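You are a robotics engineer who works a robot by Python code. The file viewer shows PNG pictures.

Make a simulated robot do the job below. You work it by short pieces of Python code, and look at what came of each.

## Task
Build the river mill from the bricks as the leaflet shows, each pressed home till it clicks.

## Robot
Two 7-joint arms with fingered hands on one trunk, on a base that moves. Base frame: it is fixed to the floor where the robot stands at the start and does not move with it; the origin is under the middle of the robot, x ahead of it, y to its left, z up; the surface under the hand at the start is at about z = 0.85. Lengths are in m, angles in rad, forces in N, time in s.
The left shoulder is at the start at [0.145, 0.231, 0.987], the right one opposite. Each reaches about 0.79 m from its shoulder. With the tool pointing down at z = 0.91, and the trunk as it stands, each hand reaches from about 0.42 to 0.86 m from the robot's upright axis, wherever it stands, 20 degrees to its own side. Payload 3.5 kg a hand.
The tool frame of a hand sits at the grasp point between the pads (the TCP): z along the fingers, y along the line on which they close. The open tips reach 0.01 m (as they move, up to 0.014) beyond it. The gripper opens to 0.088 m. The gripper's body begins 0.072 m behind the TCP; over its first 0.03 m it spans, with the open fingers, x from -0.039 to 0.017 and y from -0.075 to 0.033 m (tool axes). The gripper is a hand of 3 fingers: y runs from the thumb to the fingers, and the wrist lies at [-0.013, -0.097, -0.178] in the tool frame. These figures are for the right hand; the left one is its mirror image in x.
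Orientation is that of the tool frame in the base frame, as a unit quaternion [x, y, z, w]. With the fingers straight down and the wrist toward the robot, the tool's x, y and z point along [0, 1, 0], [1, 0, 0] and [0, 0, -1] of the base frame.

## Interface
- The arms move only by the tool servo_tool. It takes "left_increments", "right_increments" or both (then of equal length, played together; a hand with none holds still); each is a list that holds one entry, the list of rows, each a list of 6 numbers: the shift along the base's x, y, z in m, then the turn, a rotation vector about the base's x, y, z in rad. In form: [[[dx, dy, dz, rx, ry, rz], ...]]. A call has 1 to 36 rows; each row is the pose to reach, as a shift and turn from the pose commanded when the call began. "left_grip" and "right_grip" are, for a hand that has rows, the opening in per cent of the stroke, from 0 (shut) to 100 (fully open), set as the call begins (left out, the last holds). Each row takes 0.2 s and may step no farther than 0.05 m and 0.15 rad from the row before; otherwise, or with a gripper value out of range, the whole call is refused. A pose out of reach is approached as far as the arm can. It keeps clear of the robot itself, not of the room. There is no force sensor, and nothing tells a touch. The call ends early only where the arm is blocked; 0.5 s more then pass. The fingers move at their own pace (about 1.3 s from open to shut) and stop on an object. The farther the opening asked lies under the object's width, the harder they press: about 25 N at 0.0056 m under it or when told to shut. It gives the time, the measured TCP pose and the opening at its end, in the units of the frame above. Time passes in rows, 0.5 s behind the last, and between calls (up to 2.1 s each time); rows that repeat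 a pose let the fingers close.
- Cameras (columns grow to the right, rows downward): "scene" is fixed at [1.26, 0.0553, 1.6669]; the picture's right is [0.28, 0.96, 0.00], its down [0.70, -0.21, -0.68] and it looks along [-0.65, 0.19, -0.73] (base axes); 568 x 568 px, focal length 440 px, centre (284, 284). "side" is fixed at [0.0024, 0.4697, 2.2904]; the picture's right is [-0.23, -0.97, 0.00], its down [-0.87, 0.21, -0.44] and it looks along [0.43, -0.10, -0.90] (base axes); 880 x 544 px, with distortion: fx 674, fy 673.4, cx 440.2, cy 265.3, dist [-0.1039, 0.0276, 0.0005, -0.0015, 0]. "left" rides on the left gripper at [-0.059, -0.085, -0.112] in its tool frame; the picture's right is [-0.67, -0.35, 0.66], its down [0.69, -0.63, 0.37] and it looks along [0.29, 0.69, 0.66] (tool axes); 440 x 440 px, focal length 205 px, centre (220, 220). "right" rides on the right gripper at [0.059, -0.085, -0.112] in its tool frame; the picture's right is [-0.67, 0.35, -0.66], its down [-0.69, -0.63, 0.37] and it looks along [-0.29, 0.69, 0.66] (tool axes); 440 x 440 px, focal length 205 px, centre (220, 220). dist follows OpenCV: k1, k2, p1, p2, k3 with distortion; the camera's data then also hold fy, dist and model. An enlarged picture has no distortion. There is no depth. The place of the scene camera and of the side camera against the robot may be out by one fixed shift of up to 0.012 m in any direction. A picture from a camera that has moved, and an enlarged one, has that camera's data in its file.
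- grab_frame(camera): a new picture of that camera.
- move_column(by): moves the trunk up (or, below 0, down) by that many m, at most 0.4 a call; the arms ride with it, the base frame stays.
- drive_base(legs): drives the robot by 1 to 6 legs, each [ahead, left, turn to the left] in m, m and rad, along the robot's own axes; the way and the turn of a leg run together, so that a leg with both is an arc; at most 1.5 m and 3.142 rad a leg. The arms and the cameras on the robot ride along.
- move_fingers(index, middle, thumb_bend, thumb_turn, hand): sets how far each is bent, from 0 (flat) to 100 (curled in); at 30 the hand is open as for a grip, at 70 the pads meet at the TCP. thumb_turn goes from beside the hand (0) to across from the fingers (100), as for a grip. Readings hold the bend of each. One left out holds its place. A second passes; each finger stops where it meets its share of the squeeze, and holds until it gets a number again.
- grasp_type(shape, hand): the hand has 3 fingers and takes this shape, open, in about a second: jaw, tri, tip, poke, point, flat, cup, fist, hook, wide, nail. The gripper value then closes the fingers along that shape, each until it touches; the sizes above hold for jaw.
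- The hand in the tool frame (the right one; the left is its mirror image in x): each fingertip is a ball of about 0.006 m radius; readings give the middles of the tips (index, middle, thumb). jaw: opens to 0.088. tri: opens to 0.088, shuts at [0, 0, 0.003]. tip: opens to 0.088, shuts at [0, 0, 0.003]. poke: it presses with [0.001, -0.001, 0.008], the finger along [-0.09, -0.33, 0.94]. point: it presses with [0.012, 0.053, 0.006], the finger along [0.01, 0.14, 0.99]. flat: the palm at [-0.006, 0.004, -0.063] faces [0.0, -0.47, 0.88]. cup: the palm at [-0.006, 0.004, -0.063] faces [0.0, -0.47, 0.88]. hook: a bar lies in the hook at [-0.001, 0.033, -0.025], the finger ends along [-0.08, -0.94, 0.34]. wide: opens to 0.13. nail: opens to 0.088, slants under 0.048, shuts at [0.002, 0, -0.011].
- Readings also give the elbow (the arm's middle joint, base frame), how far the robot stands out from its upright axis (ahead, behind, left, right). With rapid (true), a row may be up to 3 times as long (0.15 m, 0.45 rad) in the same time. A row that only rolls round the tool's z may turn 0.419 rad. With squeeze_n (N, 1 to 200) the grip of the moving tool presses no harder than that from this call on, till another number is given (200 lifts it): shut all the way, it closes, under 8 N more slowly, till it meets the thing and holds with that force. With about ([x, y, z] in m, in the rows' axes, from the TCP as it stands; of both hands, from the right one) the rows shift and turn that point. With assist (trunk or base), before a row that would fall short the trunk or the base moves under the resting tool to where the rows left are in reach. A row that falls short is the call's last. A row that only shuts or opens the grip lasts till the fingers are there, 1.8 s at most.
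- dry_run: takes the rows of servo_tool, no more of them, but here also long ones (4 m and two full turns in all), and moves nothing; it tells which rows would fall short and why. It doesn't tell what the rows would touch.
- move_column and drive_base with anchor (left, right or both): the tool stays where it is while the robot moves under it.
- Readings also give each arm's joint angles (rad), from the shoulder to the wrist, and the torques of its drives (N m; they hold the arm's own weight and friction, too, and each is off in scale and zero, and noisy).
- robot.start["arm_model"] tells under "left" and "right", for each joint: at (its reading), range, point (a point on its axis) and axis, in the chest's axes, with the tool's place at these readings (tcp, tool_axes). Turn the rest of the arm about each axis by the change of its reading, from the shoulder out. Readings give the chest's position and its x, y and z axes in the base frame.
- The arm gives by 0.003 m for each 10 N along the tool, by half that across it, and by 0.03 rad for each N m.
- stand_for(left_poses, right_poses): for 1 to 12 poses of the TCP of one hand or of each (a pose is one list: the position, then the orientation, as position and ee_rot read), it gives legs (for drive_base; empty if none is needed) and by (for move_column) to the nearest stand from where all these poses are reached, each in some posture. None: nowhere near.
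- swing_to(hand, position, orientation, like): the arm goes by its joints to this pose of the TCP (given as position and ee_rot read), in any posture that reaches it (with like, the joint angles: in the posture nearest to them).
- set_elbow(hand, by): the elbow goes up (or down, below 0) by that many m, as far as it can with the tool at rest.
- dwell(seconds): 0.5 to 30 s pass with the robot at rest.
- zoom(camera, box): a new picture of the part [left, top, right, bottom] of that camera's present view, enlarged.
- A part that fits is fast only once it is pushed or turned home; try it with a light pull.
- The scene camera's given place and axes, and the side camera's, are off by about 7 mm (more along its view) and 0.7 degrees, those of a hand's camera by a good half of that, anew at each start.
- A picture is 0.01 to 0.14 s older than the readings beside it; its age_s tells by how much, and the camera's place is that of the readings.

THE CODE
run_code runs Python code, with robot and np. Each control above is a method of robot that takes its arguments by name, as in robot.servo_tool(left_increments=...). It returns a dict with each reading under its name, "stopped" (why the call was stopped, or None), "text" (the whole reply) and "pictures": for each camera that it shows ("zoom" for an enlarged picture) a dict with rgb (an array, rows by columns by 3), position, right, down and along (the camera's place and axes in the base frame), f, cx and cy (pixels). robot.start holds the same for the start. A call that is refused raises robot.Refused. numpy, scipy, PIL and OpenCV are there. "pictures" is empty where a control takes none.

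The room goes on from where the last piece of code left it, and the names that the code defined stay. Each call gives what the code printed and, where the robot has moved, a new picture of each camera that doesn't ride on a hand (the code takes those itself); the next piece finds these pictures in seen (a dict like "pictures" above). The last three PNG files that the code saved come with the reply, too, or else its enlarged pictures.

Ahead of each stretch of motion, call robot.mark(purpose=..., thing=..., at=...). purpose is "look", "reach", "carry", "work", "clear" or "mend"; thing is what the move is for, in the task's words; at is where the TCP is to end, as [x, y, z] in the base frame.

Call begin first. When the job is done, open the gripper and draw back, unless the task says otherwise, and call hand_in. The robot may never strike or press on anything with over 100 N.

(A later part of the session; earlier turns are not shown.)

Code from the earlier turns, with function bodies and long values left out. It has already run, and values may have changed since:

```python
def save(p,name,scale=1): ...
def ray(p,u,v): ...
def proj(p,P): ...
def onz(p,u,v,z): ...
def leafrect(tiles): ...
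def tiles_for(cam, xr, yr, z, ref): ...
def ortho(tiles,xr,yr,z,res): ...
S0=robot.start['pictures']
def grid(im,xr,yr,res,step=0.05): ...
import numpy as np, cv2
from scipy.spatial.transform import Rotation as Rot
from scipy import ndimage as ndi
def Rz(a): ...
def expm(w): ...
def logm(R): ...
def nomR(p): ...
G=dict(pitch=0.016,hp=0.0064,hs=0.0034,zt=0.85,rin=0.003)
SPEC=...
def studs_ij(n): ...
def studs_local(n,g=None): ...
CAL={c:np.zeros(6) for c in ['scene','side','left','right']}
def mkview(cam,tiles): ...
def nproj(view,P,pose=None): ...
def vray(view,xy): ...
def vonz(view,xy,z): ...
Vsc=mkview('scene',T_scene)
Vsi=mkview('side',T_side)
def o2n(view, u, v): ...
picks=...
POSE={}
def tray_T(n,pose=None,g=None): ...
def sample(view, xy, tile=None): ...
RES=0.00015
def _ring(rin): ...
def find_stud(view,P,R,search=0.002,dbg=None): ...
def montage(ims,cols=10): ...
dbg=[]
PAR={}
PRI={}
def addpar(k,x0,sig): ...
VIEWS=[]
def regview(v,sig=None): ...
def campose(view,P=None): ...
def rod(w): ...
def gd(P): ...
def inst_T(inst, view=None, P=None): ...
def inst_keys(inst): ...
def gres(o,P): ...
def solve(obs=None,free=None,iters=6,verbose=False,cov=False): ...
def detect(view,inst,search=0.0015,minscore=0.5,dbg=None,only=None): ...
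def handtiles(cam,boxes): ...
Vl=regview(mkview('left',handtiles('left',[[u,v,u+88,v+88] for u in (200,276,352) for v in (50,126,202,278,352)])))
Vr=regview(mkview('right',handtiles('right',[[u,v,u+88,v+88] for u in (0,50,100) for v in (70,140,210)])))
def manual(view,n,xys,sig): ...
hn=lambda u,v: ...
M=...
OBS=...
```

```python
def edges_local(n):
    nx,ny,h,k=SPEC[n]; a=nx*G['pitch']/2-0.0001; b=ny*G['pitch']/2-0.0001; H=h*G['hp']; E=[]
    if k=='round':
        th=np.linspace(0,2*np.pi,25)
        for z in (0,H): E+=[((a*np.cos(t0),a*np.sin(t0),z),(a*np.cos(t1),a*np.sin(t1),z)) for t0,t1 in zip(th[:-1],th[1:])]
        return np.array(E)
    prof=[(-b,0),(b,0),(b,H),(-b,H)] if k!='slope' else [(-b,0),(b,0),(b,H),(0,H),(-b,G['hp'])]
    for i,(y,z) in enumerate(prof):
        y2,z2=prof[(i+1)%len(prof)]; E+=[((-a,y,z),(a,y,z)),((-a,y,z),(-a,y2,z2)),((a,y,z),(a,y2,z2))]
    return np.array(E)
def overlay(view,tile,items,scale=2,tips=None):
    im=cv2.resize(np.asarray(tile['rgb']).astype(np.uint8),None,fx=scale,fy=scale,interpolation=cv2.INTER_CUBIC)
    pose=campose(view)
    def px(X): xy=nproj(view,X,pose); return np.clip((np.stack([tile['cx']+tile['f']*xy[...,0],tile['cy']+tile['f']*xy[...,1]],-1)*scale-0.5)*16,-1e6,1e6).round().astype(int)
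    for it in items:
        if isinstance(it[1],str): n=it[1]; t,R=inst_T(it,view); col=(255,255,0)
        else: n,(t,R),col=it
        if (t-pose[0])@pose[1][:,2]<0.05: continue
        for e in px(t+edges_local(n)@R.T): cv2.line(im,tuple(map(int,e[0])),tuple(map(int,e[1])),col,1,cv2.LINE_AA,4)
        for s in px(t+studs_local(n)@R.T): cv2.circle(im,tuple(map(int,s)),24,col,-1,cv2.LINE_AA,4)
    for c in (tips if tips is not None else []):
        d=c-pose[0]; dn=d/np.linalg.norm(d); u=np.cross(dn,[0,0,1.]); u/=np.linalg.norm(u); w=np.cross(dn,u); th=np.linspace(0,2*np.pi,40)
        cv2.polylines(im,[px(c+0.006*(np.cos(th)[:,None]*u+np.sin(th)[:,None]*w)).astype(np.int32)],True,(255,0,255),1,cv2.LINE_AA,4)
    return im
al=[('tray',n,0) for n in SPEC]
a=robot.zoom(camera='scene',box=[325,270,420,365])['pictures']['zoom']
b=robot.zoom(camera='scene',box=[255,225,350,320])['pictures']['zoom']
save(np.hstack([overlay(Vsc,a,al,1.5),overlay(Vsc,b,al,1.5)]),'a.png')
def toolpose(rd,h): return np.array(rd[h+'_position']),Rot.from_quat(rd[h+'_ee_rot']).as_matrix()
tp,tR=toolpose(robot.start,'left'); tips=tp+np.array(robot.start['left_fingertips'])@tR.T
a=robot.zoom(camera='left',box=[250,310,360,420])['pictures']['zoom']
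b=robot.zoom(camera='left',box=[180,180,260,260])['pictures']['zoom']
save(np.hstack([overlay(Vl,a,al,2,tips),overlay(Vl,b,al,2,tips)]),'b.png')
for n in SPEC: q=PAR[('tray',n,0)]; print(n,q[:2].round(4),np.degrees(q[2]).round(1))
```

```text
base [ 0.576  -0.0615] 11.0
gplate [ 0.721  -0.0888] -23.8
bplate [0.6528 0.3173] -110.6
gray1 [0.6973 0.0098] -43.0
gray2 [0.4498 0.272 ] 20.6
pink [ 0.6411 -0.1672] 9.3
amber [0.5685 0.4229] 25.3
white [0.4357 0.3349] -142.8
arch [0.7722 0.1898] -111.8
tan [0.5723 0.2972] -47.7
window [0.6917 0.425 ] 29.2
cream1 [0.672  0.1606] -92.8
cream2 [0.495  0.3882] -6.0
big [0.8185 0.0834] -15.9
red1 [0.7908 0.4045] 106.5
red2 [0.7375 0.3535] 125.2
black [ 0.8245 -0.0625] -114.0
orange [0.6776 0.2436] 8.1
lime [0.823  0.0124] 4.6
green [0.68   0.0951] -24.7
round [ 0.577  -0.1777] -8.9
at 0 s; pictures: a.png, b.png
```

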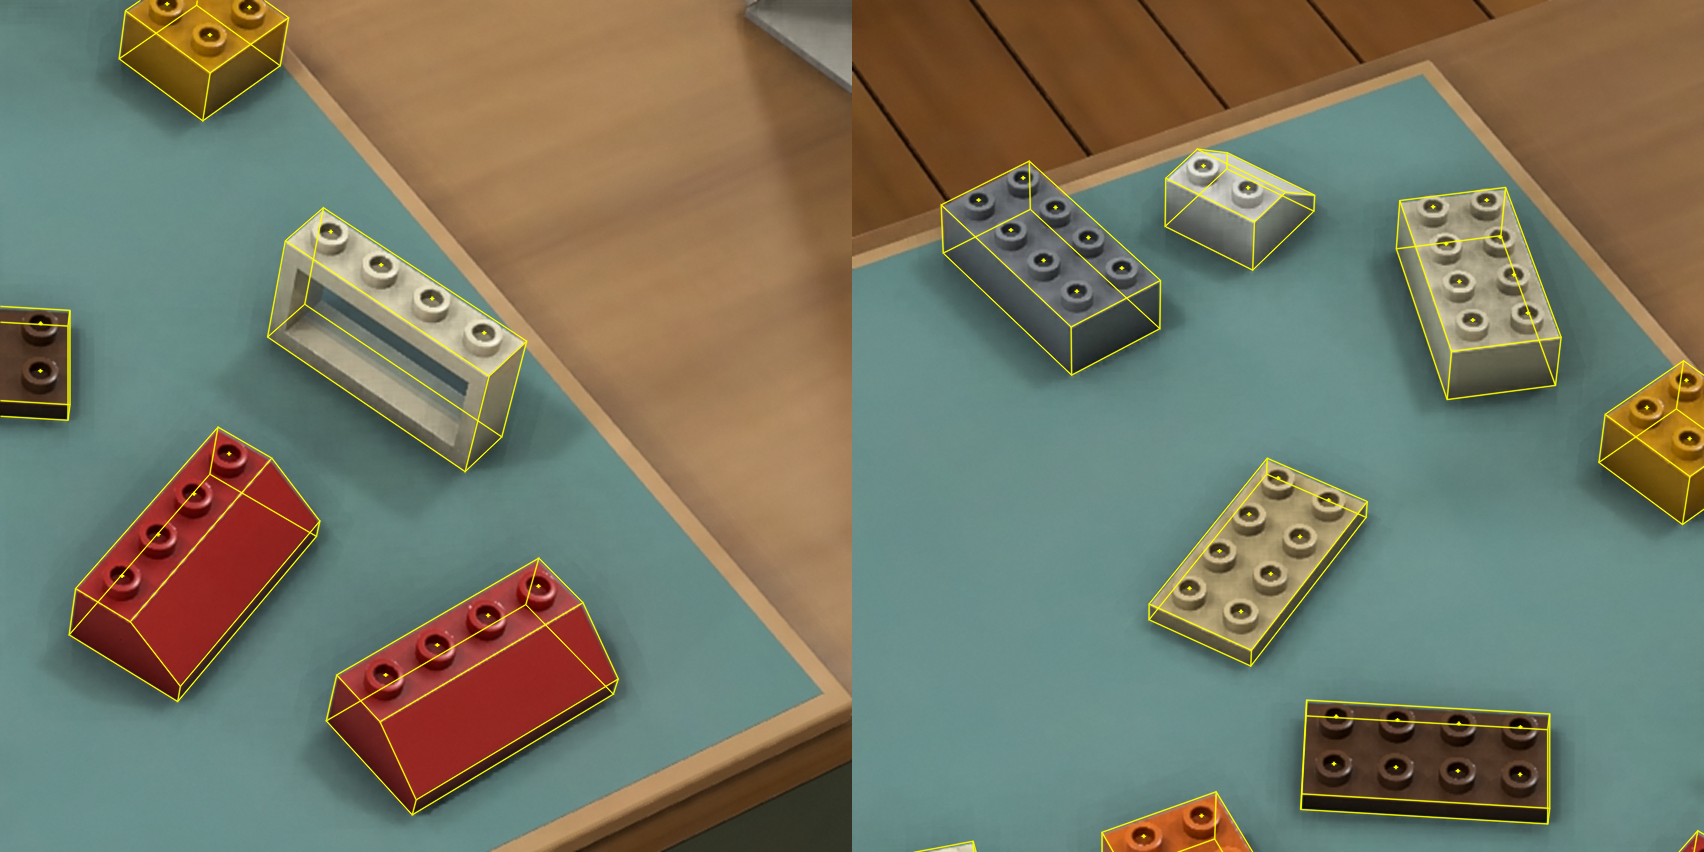

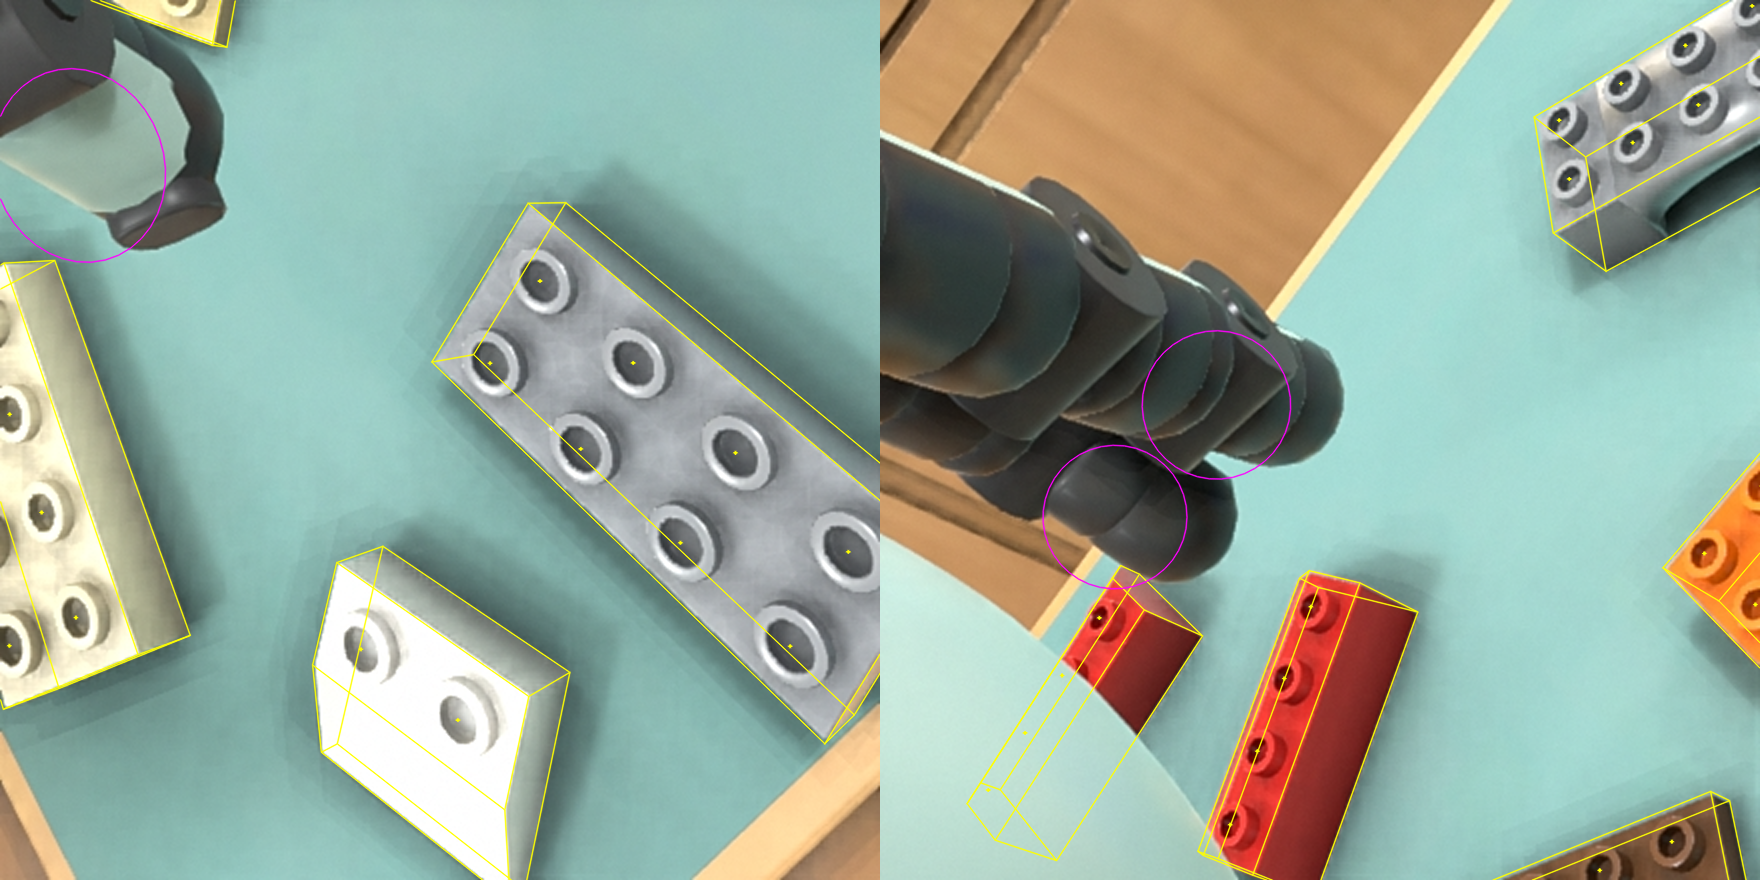

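```python
R0=np.array([[0,1,0],[1,0,0],[0,0,-1.]])
def Rpsi(d): return Rz(np.radians(d))@R0
r=robot.dry_run(right_increments=[[[0.09,0.085,-0.3,0,0,0],[0.09,0.085,-0.3,0,0,1.76]]]); print(r)
r=robot.dry_run(right_increments=[[[0.09,0.085,-0.3,0,0,0],[0.09,0.085,-0.3,0,0,-1.4]]]); print(r['text'])
r=robot.dry_run(left_increments=[[[0.06,-0.29,-0.2,0,0,0],[0.06,-0.29,-0.2,0,0,-1.4]]]); print(r['text'])
r=robot.dry_run(left_increments=[[[0.06,-0.29,-0.2,0,0,0],[0.06,-0.29,-0.2,0,0,1.76]]]); print(r['text'])
tp,tR=toolpose(robot.start,'right'); tips=tp+np.array(robot.start['right_fingertips'])@tR.T
a=robot.zoom(camera='right',box=[150,280,240,370])['pictures']['zoom']
b=robot.zoom(camera='right',box=[200,180,280,260])['pictures']['zoom']
save(np.hstack([overlay(Vr,a,[],1.5,tips),overlay(Vr,b,[],1.5,tips)]),'b.png')
```

```text
{'stopped': None, 'text': 'right hand would fall short: row 2 (row 2: joint 7 at its end (1 is at the shoulder); short by 0.001 m and 0.89 rad; another posture of the arm reaches the last pose; with assist the robot looks for a place from which the rows are in reach)\nright fingertips at the last pose, as now bent (base frame): [[0.563, -0.016, 0.882], [0.576, -0.013, 0.881], [0.586, -0.113, 0.883]]', 'right hand would fall short': 'row 2 (row 2: joint 7 at its end (1 is at the shoulder); short by 0.001 m and 0.89 rad; another posture of the arm reaches the last pose; with assist the robot looks for a place from which the rows are in reach)', 'right fingertips at the last pose, as now bent (base frame)': [[0.563, -0.016, 0.882], [0.576, -0.013, 0.881], [0.586, -0.113, 0.883]], 'pictures': {}}
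every row is in reach
right fingertips at the last pose, as now bent (base frame): [[0.59, -0.111, 0.882], [0.576, -0.114, 0.881], [0.568, -0.014, 0.883]]
every row is in reach
left fingertips at the last pose, as now bent (base frame): [[0.58, -0.113, 0.885], [0.594, -0.111, 0.884], [0.568, -0.014, 0.885]]
left hand would fall short: row 2 (row 2: the arm would meet the robot's body; short by 0.001 m and 0.785 rad; no clear posture reaches the last pose from here; it does with the base 0.0 m ahead and -0.1 to the left; it does with the tool turned by [-0.14, -0.209, 0.0] rad about the base axes; with assist the robot looks for a place from which the rows are in reach)
left fingertips at the last pose, as now bent (base frame): [[0.572, -0.014, 0.885], [0.558, -0.016, 0.884], [0.586, -0.112, 0.885]]
at 0 s; pictures: scene, side, b.png
```

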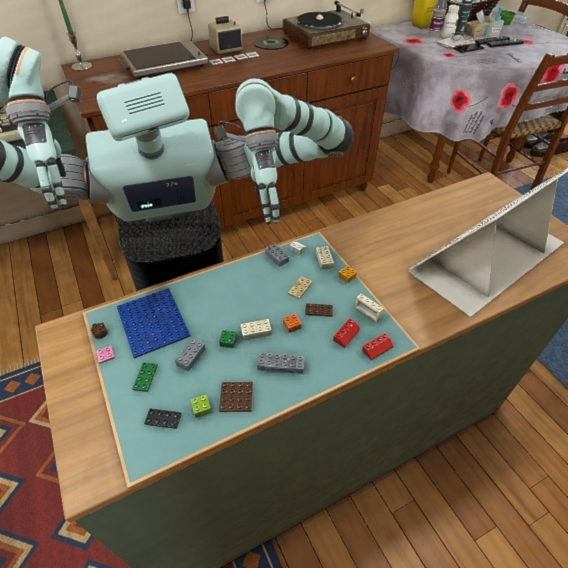

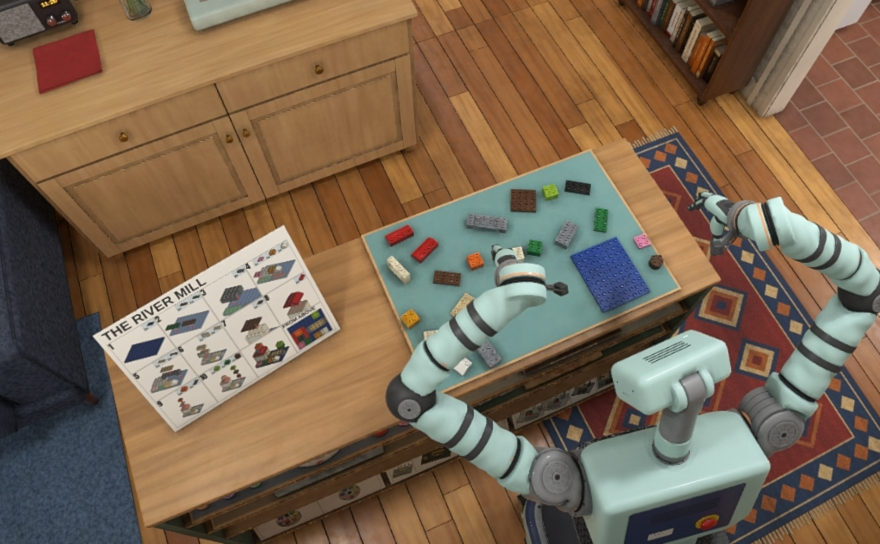

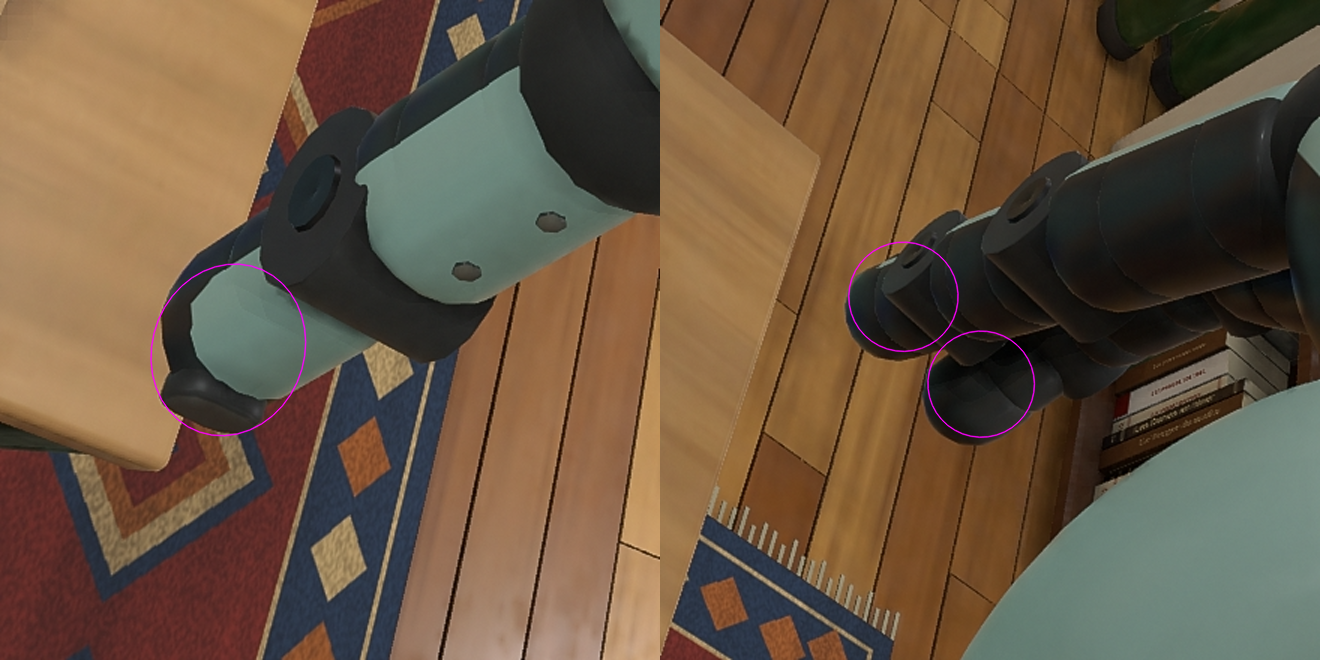

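```python
import re,time
CUR={h:toolpose(robot.start,h) for h in ('left','right')}
def scan(h,pos):
    d=np.array(pos)-CUR[h][0]; out=[]
    for sg in (-1,1):
        rows=[list(d)+[0,0,0]]+[list(d)+[0,0,sg*np.radians(a)] for a in range(10,171,10)]
        r=robot.dry_run(**{h+'_increments':[rows]}); t=r.get(h+' hand would fall short')
        if t is None: out.append(sg*170)
        else:
            k=int(re.search(r'\d+',t).group()); out.append(sg*(k-2)*10 if k>1 else None); 
    return out
t0=time.time()
for n in SPEC:
    q=PAR[('tray',n,0)]
    print(n,q[:2].round(2),round(np.degrees(q[2])),'L',scan('left',[q[0],q[1],0.862]),'R',scan('right',[q[0],q[1],0.862]))
print(time.time()-t0)
for z in (0.87,0.95,1.0):
  for xy in [(0.53,-0.02),(0.62,-0.05),(0.54,-0.12)]: print(xy,z,'L',scan('left',[*xy,z]),'R',scan('right',[*xy,z]))
```

```text
base [ 0.58 -0.06] 11 L [-160, 50] R [-170, 50]
gplate [ 0.72 -0.09] -24 L [-60, 10] R [-80, 30]
bplate [0.65 0.32] -111 L [-110, 140] R [None, None]
gray1 [0.7  0.01] -43 L [-100, 60] R [-60, 30]
gray2 [0.45 0.27] 21 L [-110, 70] R [None, None]
pink [ 0.64 -0.17] 9 L [-80, 0] R [-150, 30]
amber [0.57 0.42] 25 L [-90, 110] R [None, None]
white [0.44 0.33] -143 L [-100, 80] R [None, None]
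arch [0.77 0.19] -112 L [-60, 60] R [None, None]
tan [0.57 0.3 ] -48 L [-110, 100] R [None, None]
window [0.69 0.43] 29 L [-60, 120] R [None, None]
cream1 [0.67 0.16] -93 L [-120, 100] R [0, 40]
cream2 [0.49 0.39] -6 L [-90, 90] R [None, None]
big [0.82 0.08] -16 L [None, None] R [None, None]
red1 [0.79 0.4 ] 106 L [-10, 60] R [None, None]
red2 [0.74 0.35] 125 L [-60, 90] R [None, None]
black [ 0.82 -0.06] -114 L [None, None] R [None, None]
orange [0.68 0.24] 8 L [-110, 120] R [None, None]
lime [0.82 0.01] 5 L [None, None] R [None, None]
green [0.68 0.1 ] -25 L [-110, 90] R [-30, 40]
round [ 0.58 -0.18] -9 L [-110, 10] R [-170, 40]
157.7381591796875
(0.53, -0.02) 0.87 L [-150, 70] R [-170, 60]
(0.62, -0.05) 0.87 L [-130, 60] R [-130, 40]
(0.54, -0.12) 0.87 L [-150, 30] R [-170, 50]
(0.53, -0.02) 0.95 L [-130, 70] R [-170, 50]
(0.62, -0.05) 0.95 L [-120, 50] R [-110, 40]
(0.54, -0.12) 0.95 L [-140, 30] R [-170, 40]
(0.53, -0.02) 1.0 L [-130, 60] R [-130, 50]
(0.62, -0.05) 1.0 L [-110, 30] R [-100, 30]
(0.54, -0.12) 1.0 L [None, None] R [-170, 40]
at 0 s; pictures: scene, side
```

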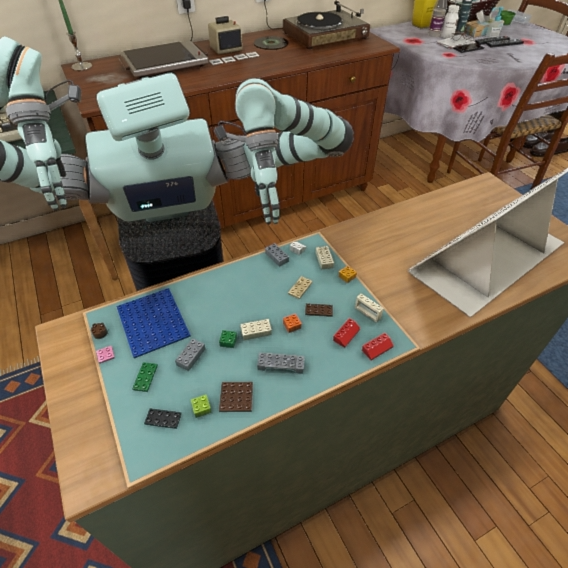

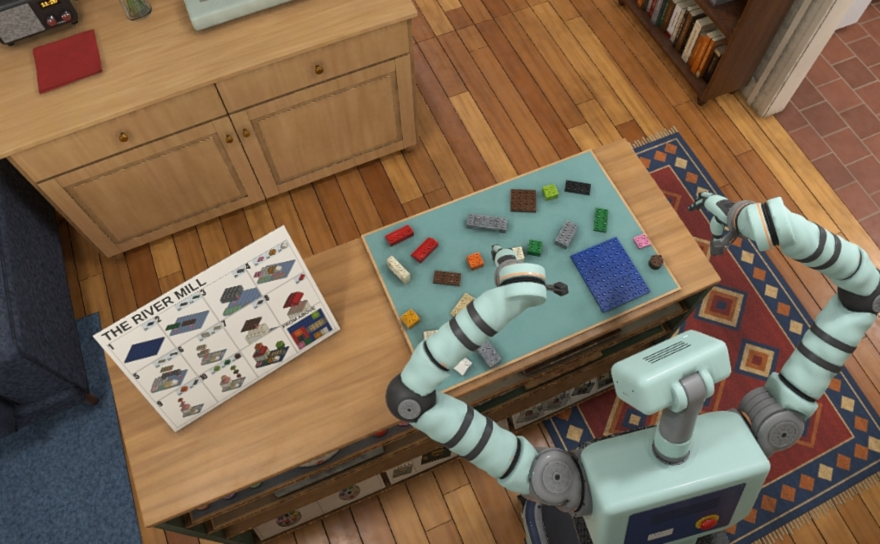

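```python
d90=np.pi/2
PLACE=dict(gplate=(-3,-3,0,0),bplate=(2,-3,0,0),gray1=(-3,-1,0,0),gray2=(-3,1,0,0),pink=(-4,-3,1,0),amber=(1,-3,1,0),white=(3,-3,1,d90),arch=(2,0,0,0),tan=(2,0,3,0),
 window=(-3,-1.5,3,0),cream1=(-3,1,3,0),cream2=(-3,1,6,0),big=(-3,0,9,0),red1=(-4,0,10,-d90),red2=(-2,0,10,d90),black=(-3,0,13,d90),orange=(-3,1,14,0),round=(3,3,0,0),green=(3,3,3,0),lime=(3,3,6,0))
HELD={}
MOUNT={}
for h in ('left','right'):
    tp,tR=toolpose(robot.start,h); p=S0[h]; MOUNT[h]=(tR.T@(p['position']-tp),tR.T@nomR(p)); print(h,MOUNT[h][0].round(4),MOUNT[h][1].T.round(4))
def q2R(q): return rod([q[3],q[4],0])@Rz(q[5])@R0
def R2q(p,R,near=0):
    M=R@R0.T; z=M[:,2]; ax=np.cross([0,0,1.],z); s=np.linalg.norm(ax); t=ax/s*np.arctan2(s,z[2]) if s>1e-9 else np.zeros(3)
    Mz=rod(-t)@M; a=np.arctan2(Mz[1,0],Mz[0,0]); a=near+(a-near+np.pi)%(2*np.pi)-np.pi
    return np.r_[p,t[:2],a]
CMD={h:R2q(*toolpose(robot.start,h)) for h in ('left','right')}
RD=dict(robot.start); LOG=[]
def Q(x,y,z,psi,tx=0,ty=0): return np.array([x,y,z,tx,ty,np.radians(psi)])
def path(q0,wps,v=0.035,w=0.125,n=None,blend=0.025,acc=2.5):
    P=np.array([q0]+list(wps),float)
    seg=np.maximum(np.linalg.norm(np.diff(P[:,:3],axis=0),axis=1)/v,np.linalg.norm(np.diff(P[:,3:],axis=0),axis=1)/w)+1e-9
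    s=np.r_[0,np.cumsum(seg)]; L=s[-1]
    ss=np.linspace(0,L,600); D=np.stack([np.interp(ss,s,P[:,k]) for k in range(6)],1)
    if len(wps)>1 and blend>0:
        k=min(int(blend/v/L*600),250)
        if k>1:
            E=np.vstack([2*D[0]-D[k:0:-1],D,2*D[-1]-D[-2:-k-2:-1]]); ker=np.bartlett(2*k+1); ker/=ker.sum()
            D=np.stack([np.convolve(E[:,j],ker,'valid') for j in range(6)],1)
    N=n or max(1,int(np.ceil(L+min(acc,2*L))))
    vv=np.minimum(1,np.minimum(np.arange(N)+0.7,N-np.arange(N)-0.5)/acc); u=np.cumsum(vv)/vv.sum()*L
    return np.stack([np.interp(u,ss,D[:,k]) for k in range(6)],1)
def rows_of(q0,T):
    Ri=q2R(q0).T; return [[float(x) for x in np.r_[q[:3]-q0[:3],logm(q2R(q)@Ri)]] for q in T]
def play(T,grip=None,dry=False,**kw):
    global RD
    N=max(len(t) for t in T.values()); T={h:np.vstack([t]+[t[-1:]]*(N-len(t))) for h,t in T.items()}
    for k0 in range(0,N,36):
        a={h+'_increments':[rows_of(CMD[h],t[k0:k0+36])] for h,t in T.items()}
        if dry:
            r=robot.dry_run(**a); print('DRY',N,[ (k,v) for k,v in r.items() if 'short' in k] or 'ok'); return r
        if k0==0:
            for h,g in (grip or {}).items(): a[h+'_grip']=float(g)
        r=robot.servo_tool(**a,**kw); RD.update({k:v for k,v in r.items() if k!='pictures'})
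        for h,t in T.items(): CMD[h]=t[k0:k0+36][-1].copy()
        LOG.append((dict(RD),{h:CMD[h].copy() for h in CMD}))
        if r['stopped'] or 'short' in r['text'] or 'block' in r['text']: print('!!!',r['stopped'],r['text']); raise RuntimeError('stopped')
    for h in T: report(h)
    return r
def report(h):
    m=R2q(*toolpose(RD,h),near=CMD[h][5]); e=m-CMD[h]
    print(h,'t',RD['t'],'pos',m[:3].round(4),'psi',np.degrees(m[5]).round(1),'err mm',(e[:3]*1e3).round(1),'mrad',(e[3:]*1e3).round(0),'gap',RD[h+'_finger_gap'],'tips',(np.array(RD[h+'_fingertips'])*1e3).round(1).tolist())
def go(h,wps,grip=None,dry=False,hold=0,kw={},**pk):
    T=path(CMD[h],wps,**pk)
    if hold: T=np.vstack([T]+[T[-1:]]*hold)
    return play({h:T},None if grip is None else {h:grip},dry,**kw)
def cam2tool(h,p0,Rc):
    mp,mR=MOUNT[h]; tR=Rc@mR.T; return p0-tR@mp,tR
def look(h,boxes=None):
    boxes=boxes or [[u,v,u+170,v+170] for u in (0,135,270) for v in (0,135,270)]
    v=regview(mkview(h,handtiles(h,boxes))); v['tool']={k:toolpose(RD,k) for k in ('left','right')}; v['tool'][h]=cam2tool(h,v['p0'],v['R0'])
    v['tips']=np.array(RD[h+'_fingertips']); v['t']=RD['t']; return v
q=PAR[('tray','gplate',0)]
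tgt=Q(q[0],q[1],0.85+0.065,np.degrees(q[2]))
robot.mark(purpose='reach',thing='green 2x4 plate',at=[float(q[0]),float(q[1]),0.863])
r=go('right',[tgt+[-0.02,0,0.05,0,0,0],tgt],grip=88)
print(r['text'])
v=look('right'); print(v['tool']['right'][0],RD['right_position'])
f=robot.grab_frame(camera='right')['pictures']['right']
tp,tR=v['tool']['right']
save(overlay(v,f,al,2.5,tp+v['tips']@tR.T),'a.png')
```

```text
left [-0.0583 -0.0846 -0.1116] [[-0.671  -0.3487  0.6543]
 [ 0.6847 -0.6299  0.3665]
 [ 0.2844  0.694   0.6615]]
right [ 0.0593 -0.0846 -0.1136] [[-0.6693  0.3468 -0.6571]
 [-0.6857 -0.629   0.3664]
 [-0.2863  0.6957  0.6588]]
right t 3.7 pos [ 0.7196 -0.0904  0.9145] psi -23.7 err mm [-1.4 -1.6 -0.5] mrad [-6. -2.  2.] gap 0.0799 tips [[4.5, 44.4, 3.9], [-8.7, 44.9, 3.0], [0.0, -45.2, 3.1]]
t: 3.7
left_position: [0.5183, 0.2284, 1.0864]
left_ee_rot: [0.706, 0.708, 0.002, 0.0]
left_finger_gap: 0.0875
left_shape: jaw
left_bend: [30.0, 30.0, 30.0, 97.0]
left_fingertips: [[-0.0047, 0.0484, 0.0017], [0.0093, 0.05, 0.0035], [0.0005, -0.0497, 0.0013]]
left_joint angles: [2.222, 1.4, -0.923, 1.899, 2.419, -2.269, 1.829]
left_joint torques: [7.99, 0.51, 5.83, -1.94, -0.46, -0.04, 0.14]
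left_elbow: [0.3177, 0.446, 1.1158]
right_position: [0.7196, -0.0904, 0.9145]
right_ee_rot: [0.837, 0.547, -0.001, 0.003]
right_finger_gap: 0.0799
right_shape: jaw
right_bend: [34.0, 35.0, 33.0, 98.0]
right_fingertips: [[0.0045, 0.0444, 0.0039], [-0.0087, 0.0449, 0.003], [0.0, -0.0452, 0.0031]]
right_joint angles: [2.183, 0.775, -1.504, 1.248, -2.407, 1.73, -2.288]
right_joint torques: [15.06, 2.36, 5.68, -2.45, -0.31, -0.02, 0.12]
right_elbow: [0.4287, -0.2917, 1.0792]
right joints allow a turn about the tool's z of: [0.698, -0.698]
trunk travel left (down, up): [-0.075, 0.38]
robot x, y, heading: [0.0014, 0.0013, -0.001]
stands out: [0.776, 0.244, 0.531, 0.347]
chest position: [0.0866, 0.0141, 0.9793]
chest axes: [[0.928, -0.0051, -0.3725], [0.0, 0.9999, -0.0137], [0.3725, 0.0127, 0.9279]]
[ 0.71857644 -0.08920341  0.91429088] [0.7196, -0.0904, 0.9145]
at 4 s; pictures: scene, side, a.png
```

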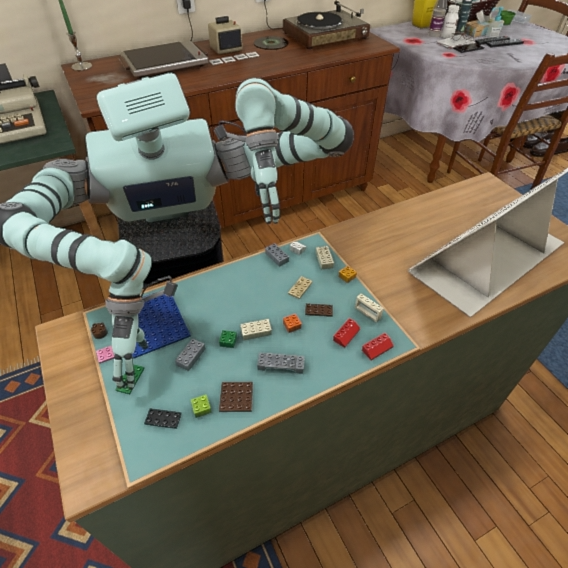

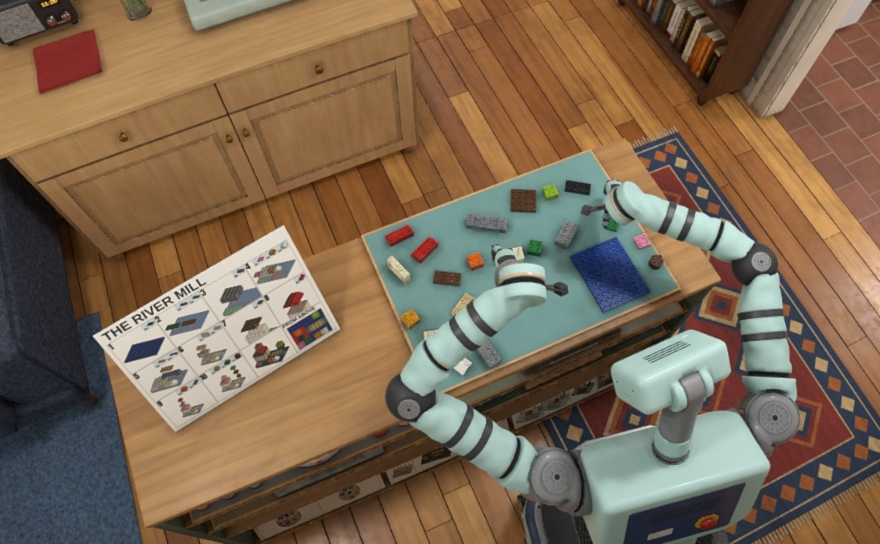

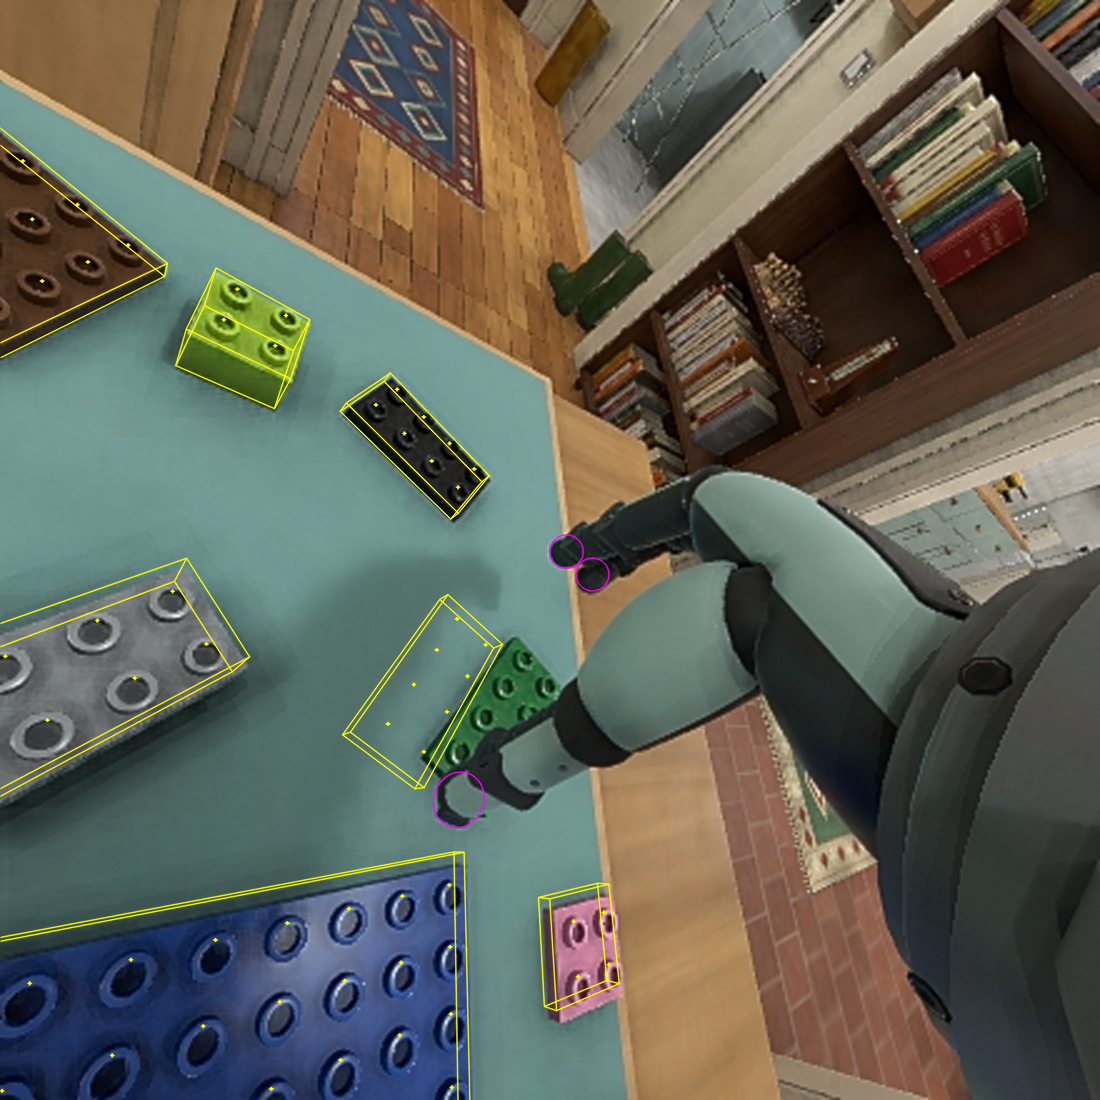

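```python
a=robot.zoom(camera='scene',box=[80,280,260,460])['pictures']['zoom']
save(overlay(Vsc,a,al,2),'a.png')
a=robot.zoom(camera='scene',box=[220,220,420,420])['pictures']['zoom']
save(overlay(Vsc,a,al,2),'b.png')
```

```text
at 4 s; pictures: a.png, b.png
```

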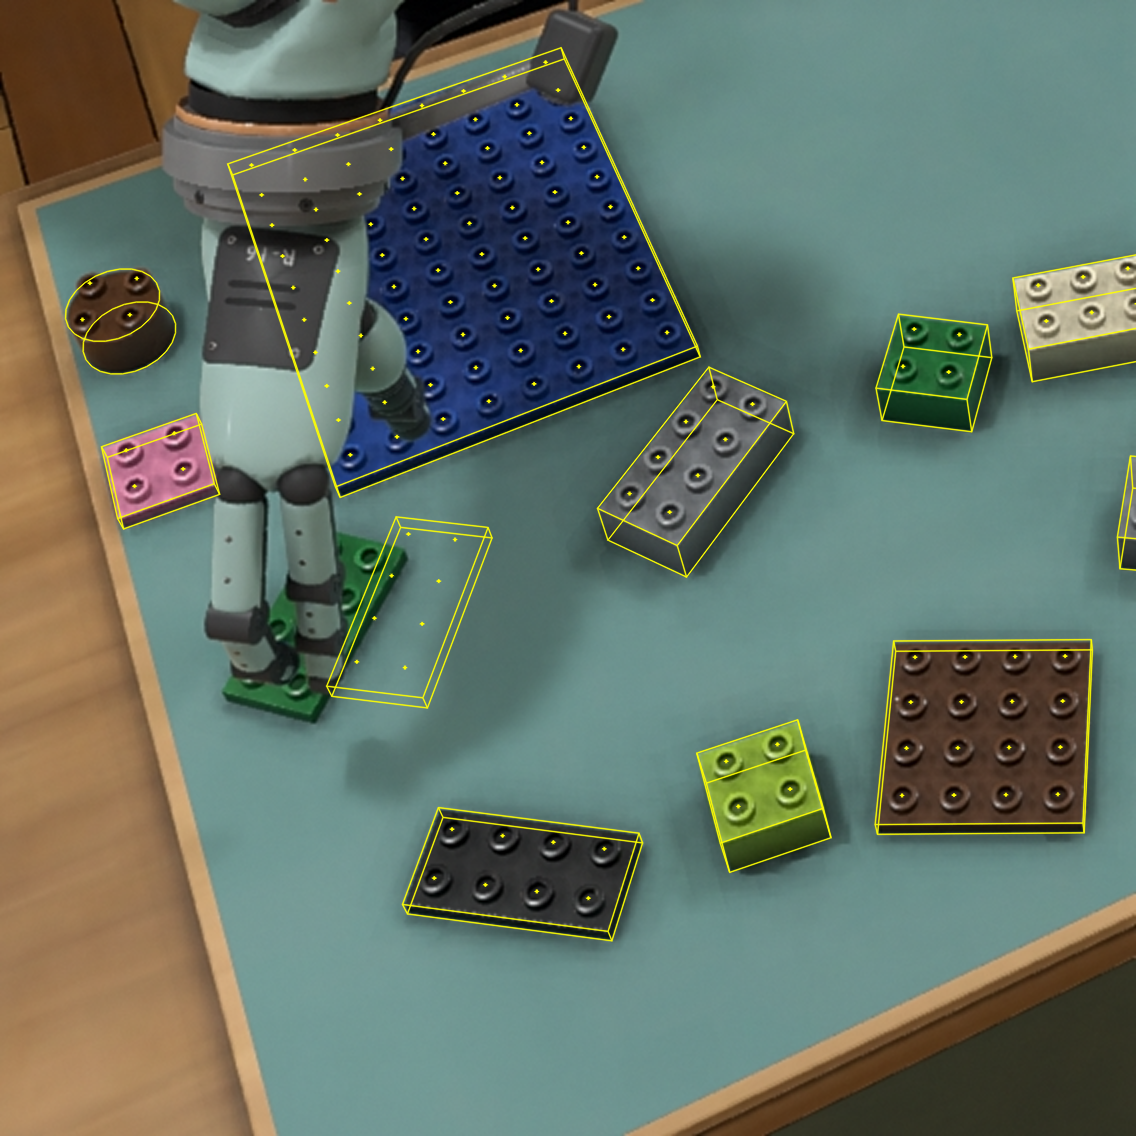

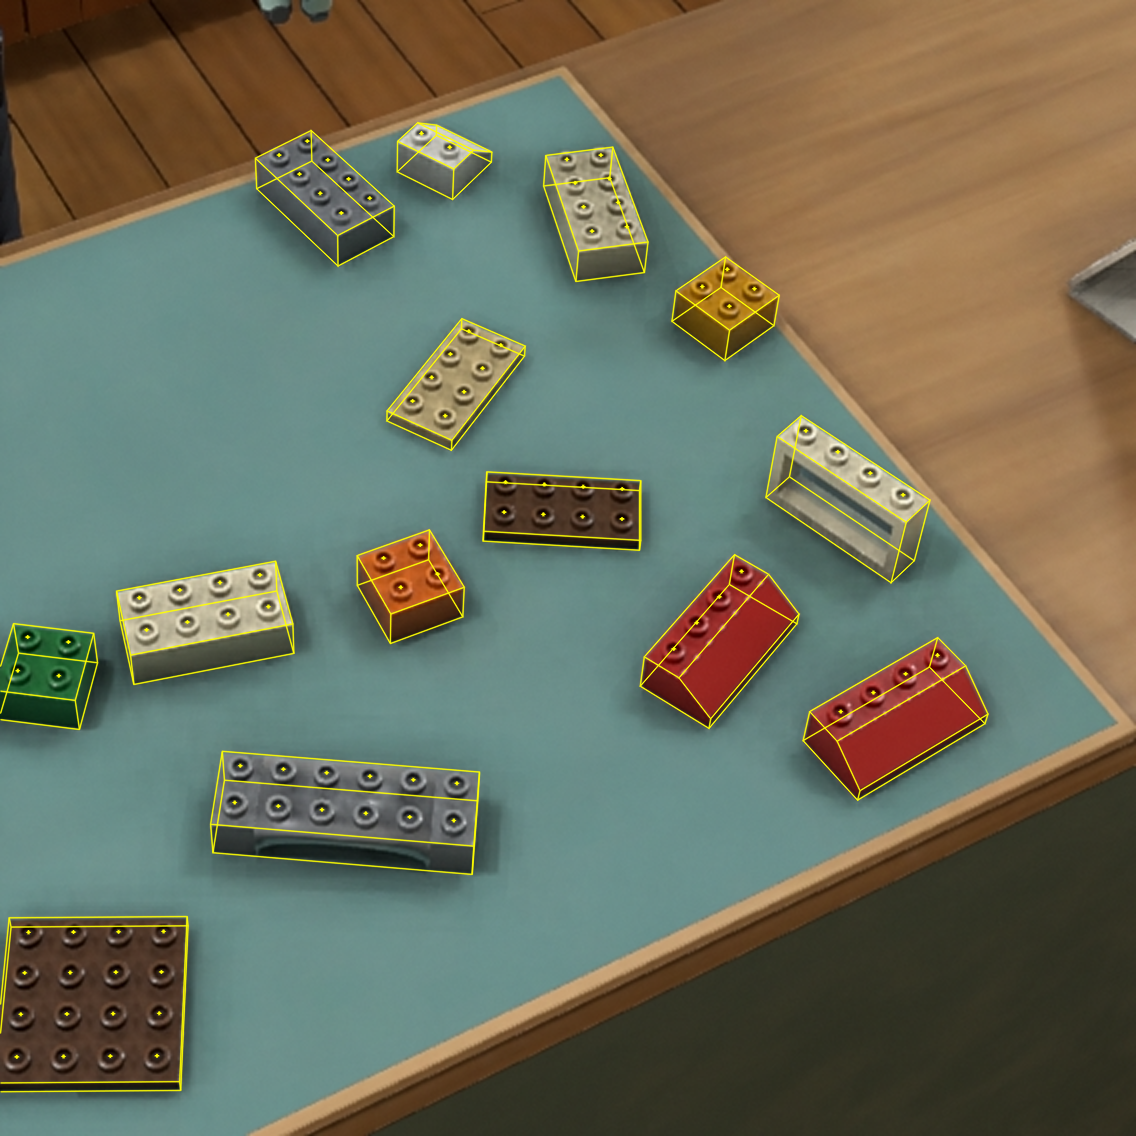

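```python
EP={n:0 for n in SPEC}   # current epoch of each loose part
STATE={n:('tray',n,0) for n in SPEC}
def scoremap(view,t,R,z,half,res=0.0003):
    k=int(half/res); yy,xx=np.mgrid[-k:k+1,-k:k+1]*res; P=t+xx[...,None]*R[:,0]+yy[...,None]*R[:,1]+z*R[:,2]
    xy=nproj(view,P); acc=np.zeros(xx.shape); wt=np.zeros(xx.shape)
    for tl in view['tiles']:
        u=(tl['cx']+tl['f']*xy[...,0]-0.5).astype(np.float32); v_=(tl['cy']+tl['f']*xy[...,1]-0.5).astype(np.float32); h,w=tl['rgb'].shape[:2]
        ww=np.clip(np.minimum(np.minimum(u,w-1-u),np.minimum(v_,h-1-v_)),0,20)
        if ww.max()>0: acc+=ww*cv2.remap(tl['rgb'].astype(np.float32).mean(-1),u,v_,cv2.INTER_LINEAR); wt+=ww
    I=ndi.gaussian_filter(np.log(acc/np.maximum(wt,1e-6)+12),0.8); gy,gx=np.gradient(I); m=np.hypot(gx,gy)+0.03
    kk=int(0.0042/res); y2,x2=np.mgrid[-kk:kk+1,-kk:kk+1]*res; r=np.hypot(x2,y2)+1e-9; w=np.exp(-((r-G['rin'])/0.00035)**2); w/=w.sum()
    return cv2.filter2D(gx/m,-1,w*x2/r)+cv2.filter2D(gy/m,-1,w*y2/r),k,res
def coarse(views,inst,rng=0.006,ang=4,dang=1.0):
    n=inst[1]; sl=studs_local(n); half=rng+np.linalg.norm(sl[:,:2],axis=1).max()+0.006; S=0
    for v in views:
        t,R=inst_T(inst,v); s,k,res=scoremap(v,t,R,sl[0,2],half); S=S+np.clip(s,0,None)**2
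    m=int(rng/res); best=(-1,)
    for a in np.radians(np.arange(-ang,ang+.01,dang)):
        o=np.round((sl@Rz(a).T)[:,:2]/res).astype(int)
        A=sum(S[k+j-m:k+j+m+1,k+i-m:k+i+m+1] for i,j in o)/len(o); iy,ix=np.unravel_index(A.argmax(),A.shape)
        if A[iy,ix]>best[0]: best=(A[iy,ix],(ix-m)*res,(iy-m)*res,a)
    return best
def newepoch(n,q):
    EP[n]+=1; k=('tray',n,EP[n]); addpar(k,q,[1,1,10]); STATE[n]=k; return k
def fixview(cam,centers,w=None):
    ref=Vsc if cam=='scene' else Vsi; p=S0[cam]; W_,H_=(95,95) if cam=='scene' else (147,91); tl=[]
    for c in centers:
        xy=nproj(ref,np.array(c,float)); d=nomR(p)@np.r_[xy,1]; u,v_=proj(p,p['position']+d)
        tl.append(robot.zoom(camera=cam,box=[int(u-W_/2),int(v_-H_/2),int(u-W_/2)+W_,int(v_-H_/2)+H_])['pictures']['zoom'])
    V=regview(mkview(cam,tl)); V['tool']={k:toolpose(RD,k) for k in ('left','right')}; return V
v1=v
for s in (0.005,0.002):
    new=[o for n in SPEC if n!='gplate' for o in [detect(v1,STATE[n],s)] if o]
    sd=solve(OBS+new,verbose=True); print([(o['inst'][1],len(o['idx'])) for o in new])
OBS+=new
k=newepoch('gplate',PAR[('tray','gplate',0)]+[0,-0.033,0])
vs=fixview('scene',[[0.72,-0.12,0.86]]); vi=fixview('side',[[0.72,-0.12,0.86]])
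b=coarse([v1,vs,vi],k,0.01,15); print(b); t,R=inst_T(k); PAR[k]+=np.r_[(R@[b[1],b[2],0])[:2],b[3]]
new=[o for V in (v1,vs,vi) for o in [detect(V,k,0.002)] if o]; print([len(o['idx']) for o in new]); OBS+=new
sd=solve(OBS,verbose=True)
def calrep():
    for c in CAL: print(c,(PAR[('cal',c)]*1e3).round(1),(sd[('cal',c)]*1e3).round(1))
    print((PAR['G']*1e3).round(3),(sd['G']*1e3).round(3))
calrep(); print(PAR[k],np.degrees(PAR[k][2]),[ (PAR[('dv',V['id'])]*1e3).round(1) for V in (Vl,Vr,v1)])
a=robot.zoom(camera='right',box=[130,190,290,350])['pictures']['zoom']
tp,tR=v1['tool']['right']
save(overlay(v1,a,list(STATE.values()),2,tp+v1['tips']@tR.T),'a.png')
```

```text
0 median 0.29 p90 0.84 0.008602438875597892
1 median 0.29 p90 0.75 0.0002650532154952053
2 median 0.29 p90 0.72 8.197151890183486e-05
3 median 0.29 p90 0.7 7.277301739195656e-06
4 median 0.29 p90 0.7 6.131715926560379e-07
[('base', 10), ('gray1', 4), ('pink', 4), ('big', 3), ('black', 8), ('lime', 4)]
0 median 0.29 p90 0.69 0.00023898626051909518
1 median 0.29 p90 0.69 6.8125298035122e-05
2 median 0.29 p90 0.69 4.620210085591439e-06
3 median 0.29 p90 0.69 7.98064873573987e-07
[('base', 10), ('gray1', 4), ('pink', 4), ('big', 3), ('black', 8), ('lime', 4)]
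(np.float64(0.8843992341910604), np.float64(-0.0048), np.float64(0.0012), np.float64(-0.13962634015954636))
[5, 1, 1]
0 median 0.29 p90 0.72 0.0061003999946739815
1 median 0.29 p90 0.7 6.769069485727515e-05
2 median 0.3 p90 0.7 5.472826967388642e-06
3 median 0.3 p90 0.69 8.149804023183832e-07
scene [-2.5  8.3 14.6  1.4 -0.1 -0.2] [1.6 1.9 2.  0.2 1.4 1.5]
side [  4.5  10.7   5.6   6.5 -13.7  -2.5] [2.3 2.  2.7 0.2 0.9 1.8]
left [-0.9 -1.8 -0.9  2.   2.   2.6] [1.8 1.6 1.9 1.6 1.2 1.6]
right [-2.6 -2.7 -2.7 -0.7 -4.7  1.1] [1.6 1.5 1.6 1.5 1.1 1.5]
[ 15.976   6.404   3.4   853.56 ] [0.022 0.012 0.2   2.093]
[ 0.7139972  -0.1162294  -0.54920244] -31.466981769537494 [array([ 0. , -0. ,  0. , -0. ,  0. , -0.2]), array([-0.1, -0. ,  0. ,  0.5, -0.2, -0.2]), array([ 0.1,  0. , -0. , -0.2,  0.4,  0.2])]
at 4 s; pictures: a.png
```

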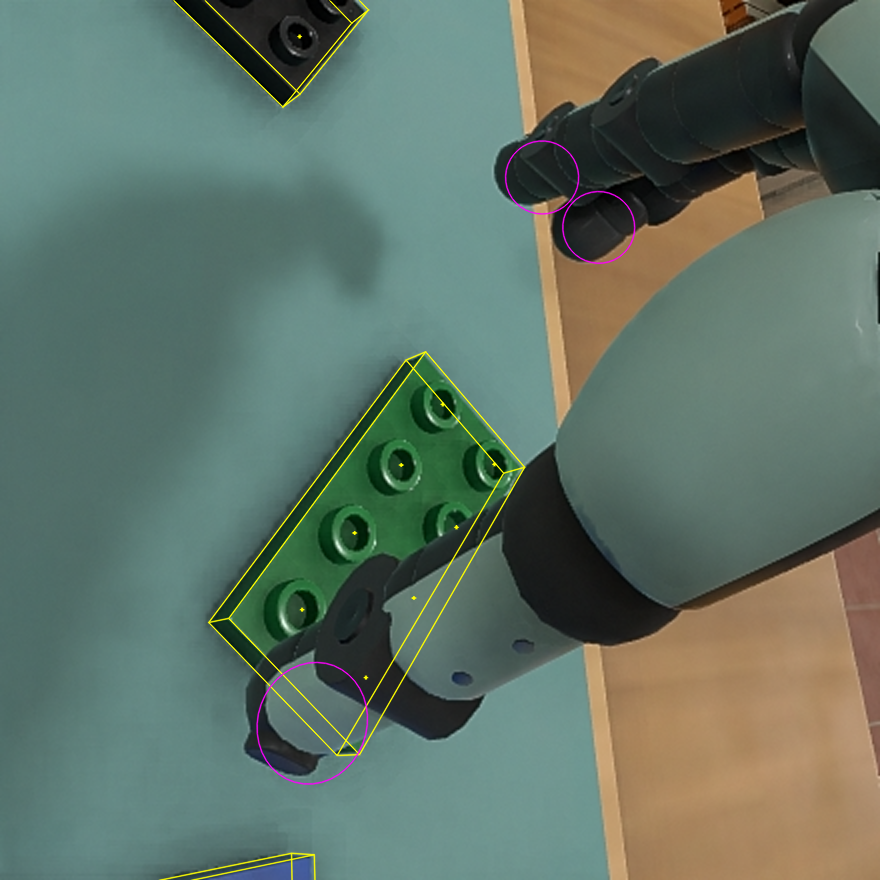

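```python
for o in OBS[-3:]: print(VIEWS[o['view']]['cam'],o['idx'],gres(o,PAR).round(1))
tipsR=tp+v1['tips']@tR.T
za=robot.zoom(camera='right',box=[205,195,265,255])['pictures']['zoom']
zb=robot.zoom(camera='right',box=[155,290,215,350])['pictures']['zoom']
zc=robot.zoom(camera='scene',box=[95,330,165,400])['pictures']['zoom']
def br(t,g=0.6): t=dict(t); t['rgb']=(255*(t['rgb']/255.)**g).astype(np.uint8); return t
save(np.hstack([overlay(v1,br(za),[],2,tipsR),overlay(v1,br(zb),[],2,tipsR)]),'a.png')
save(overlay(Vsc,br(zc),[],2,tipsR),'b.png')
print(za['f'],za['cx'],za['cy'],zb['cx'],zb['cy'])
```

```text
right [1 3 5 6 7] [ 0.7 -0.1  0.4 -0.5 -0.3  0.2  0.1  0.1 -0.3 -0.1]
scene [1] [ 0.1 -0.1]
side [0] [-0.2  1.1]
1503.7 110.0 183.3 476.7 -513.3
at 4 s; pictures: a.png, b.png
```

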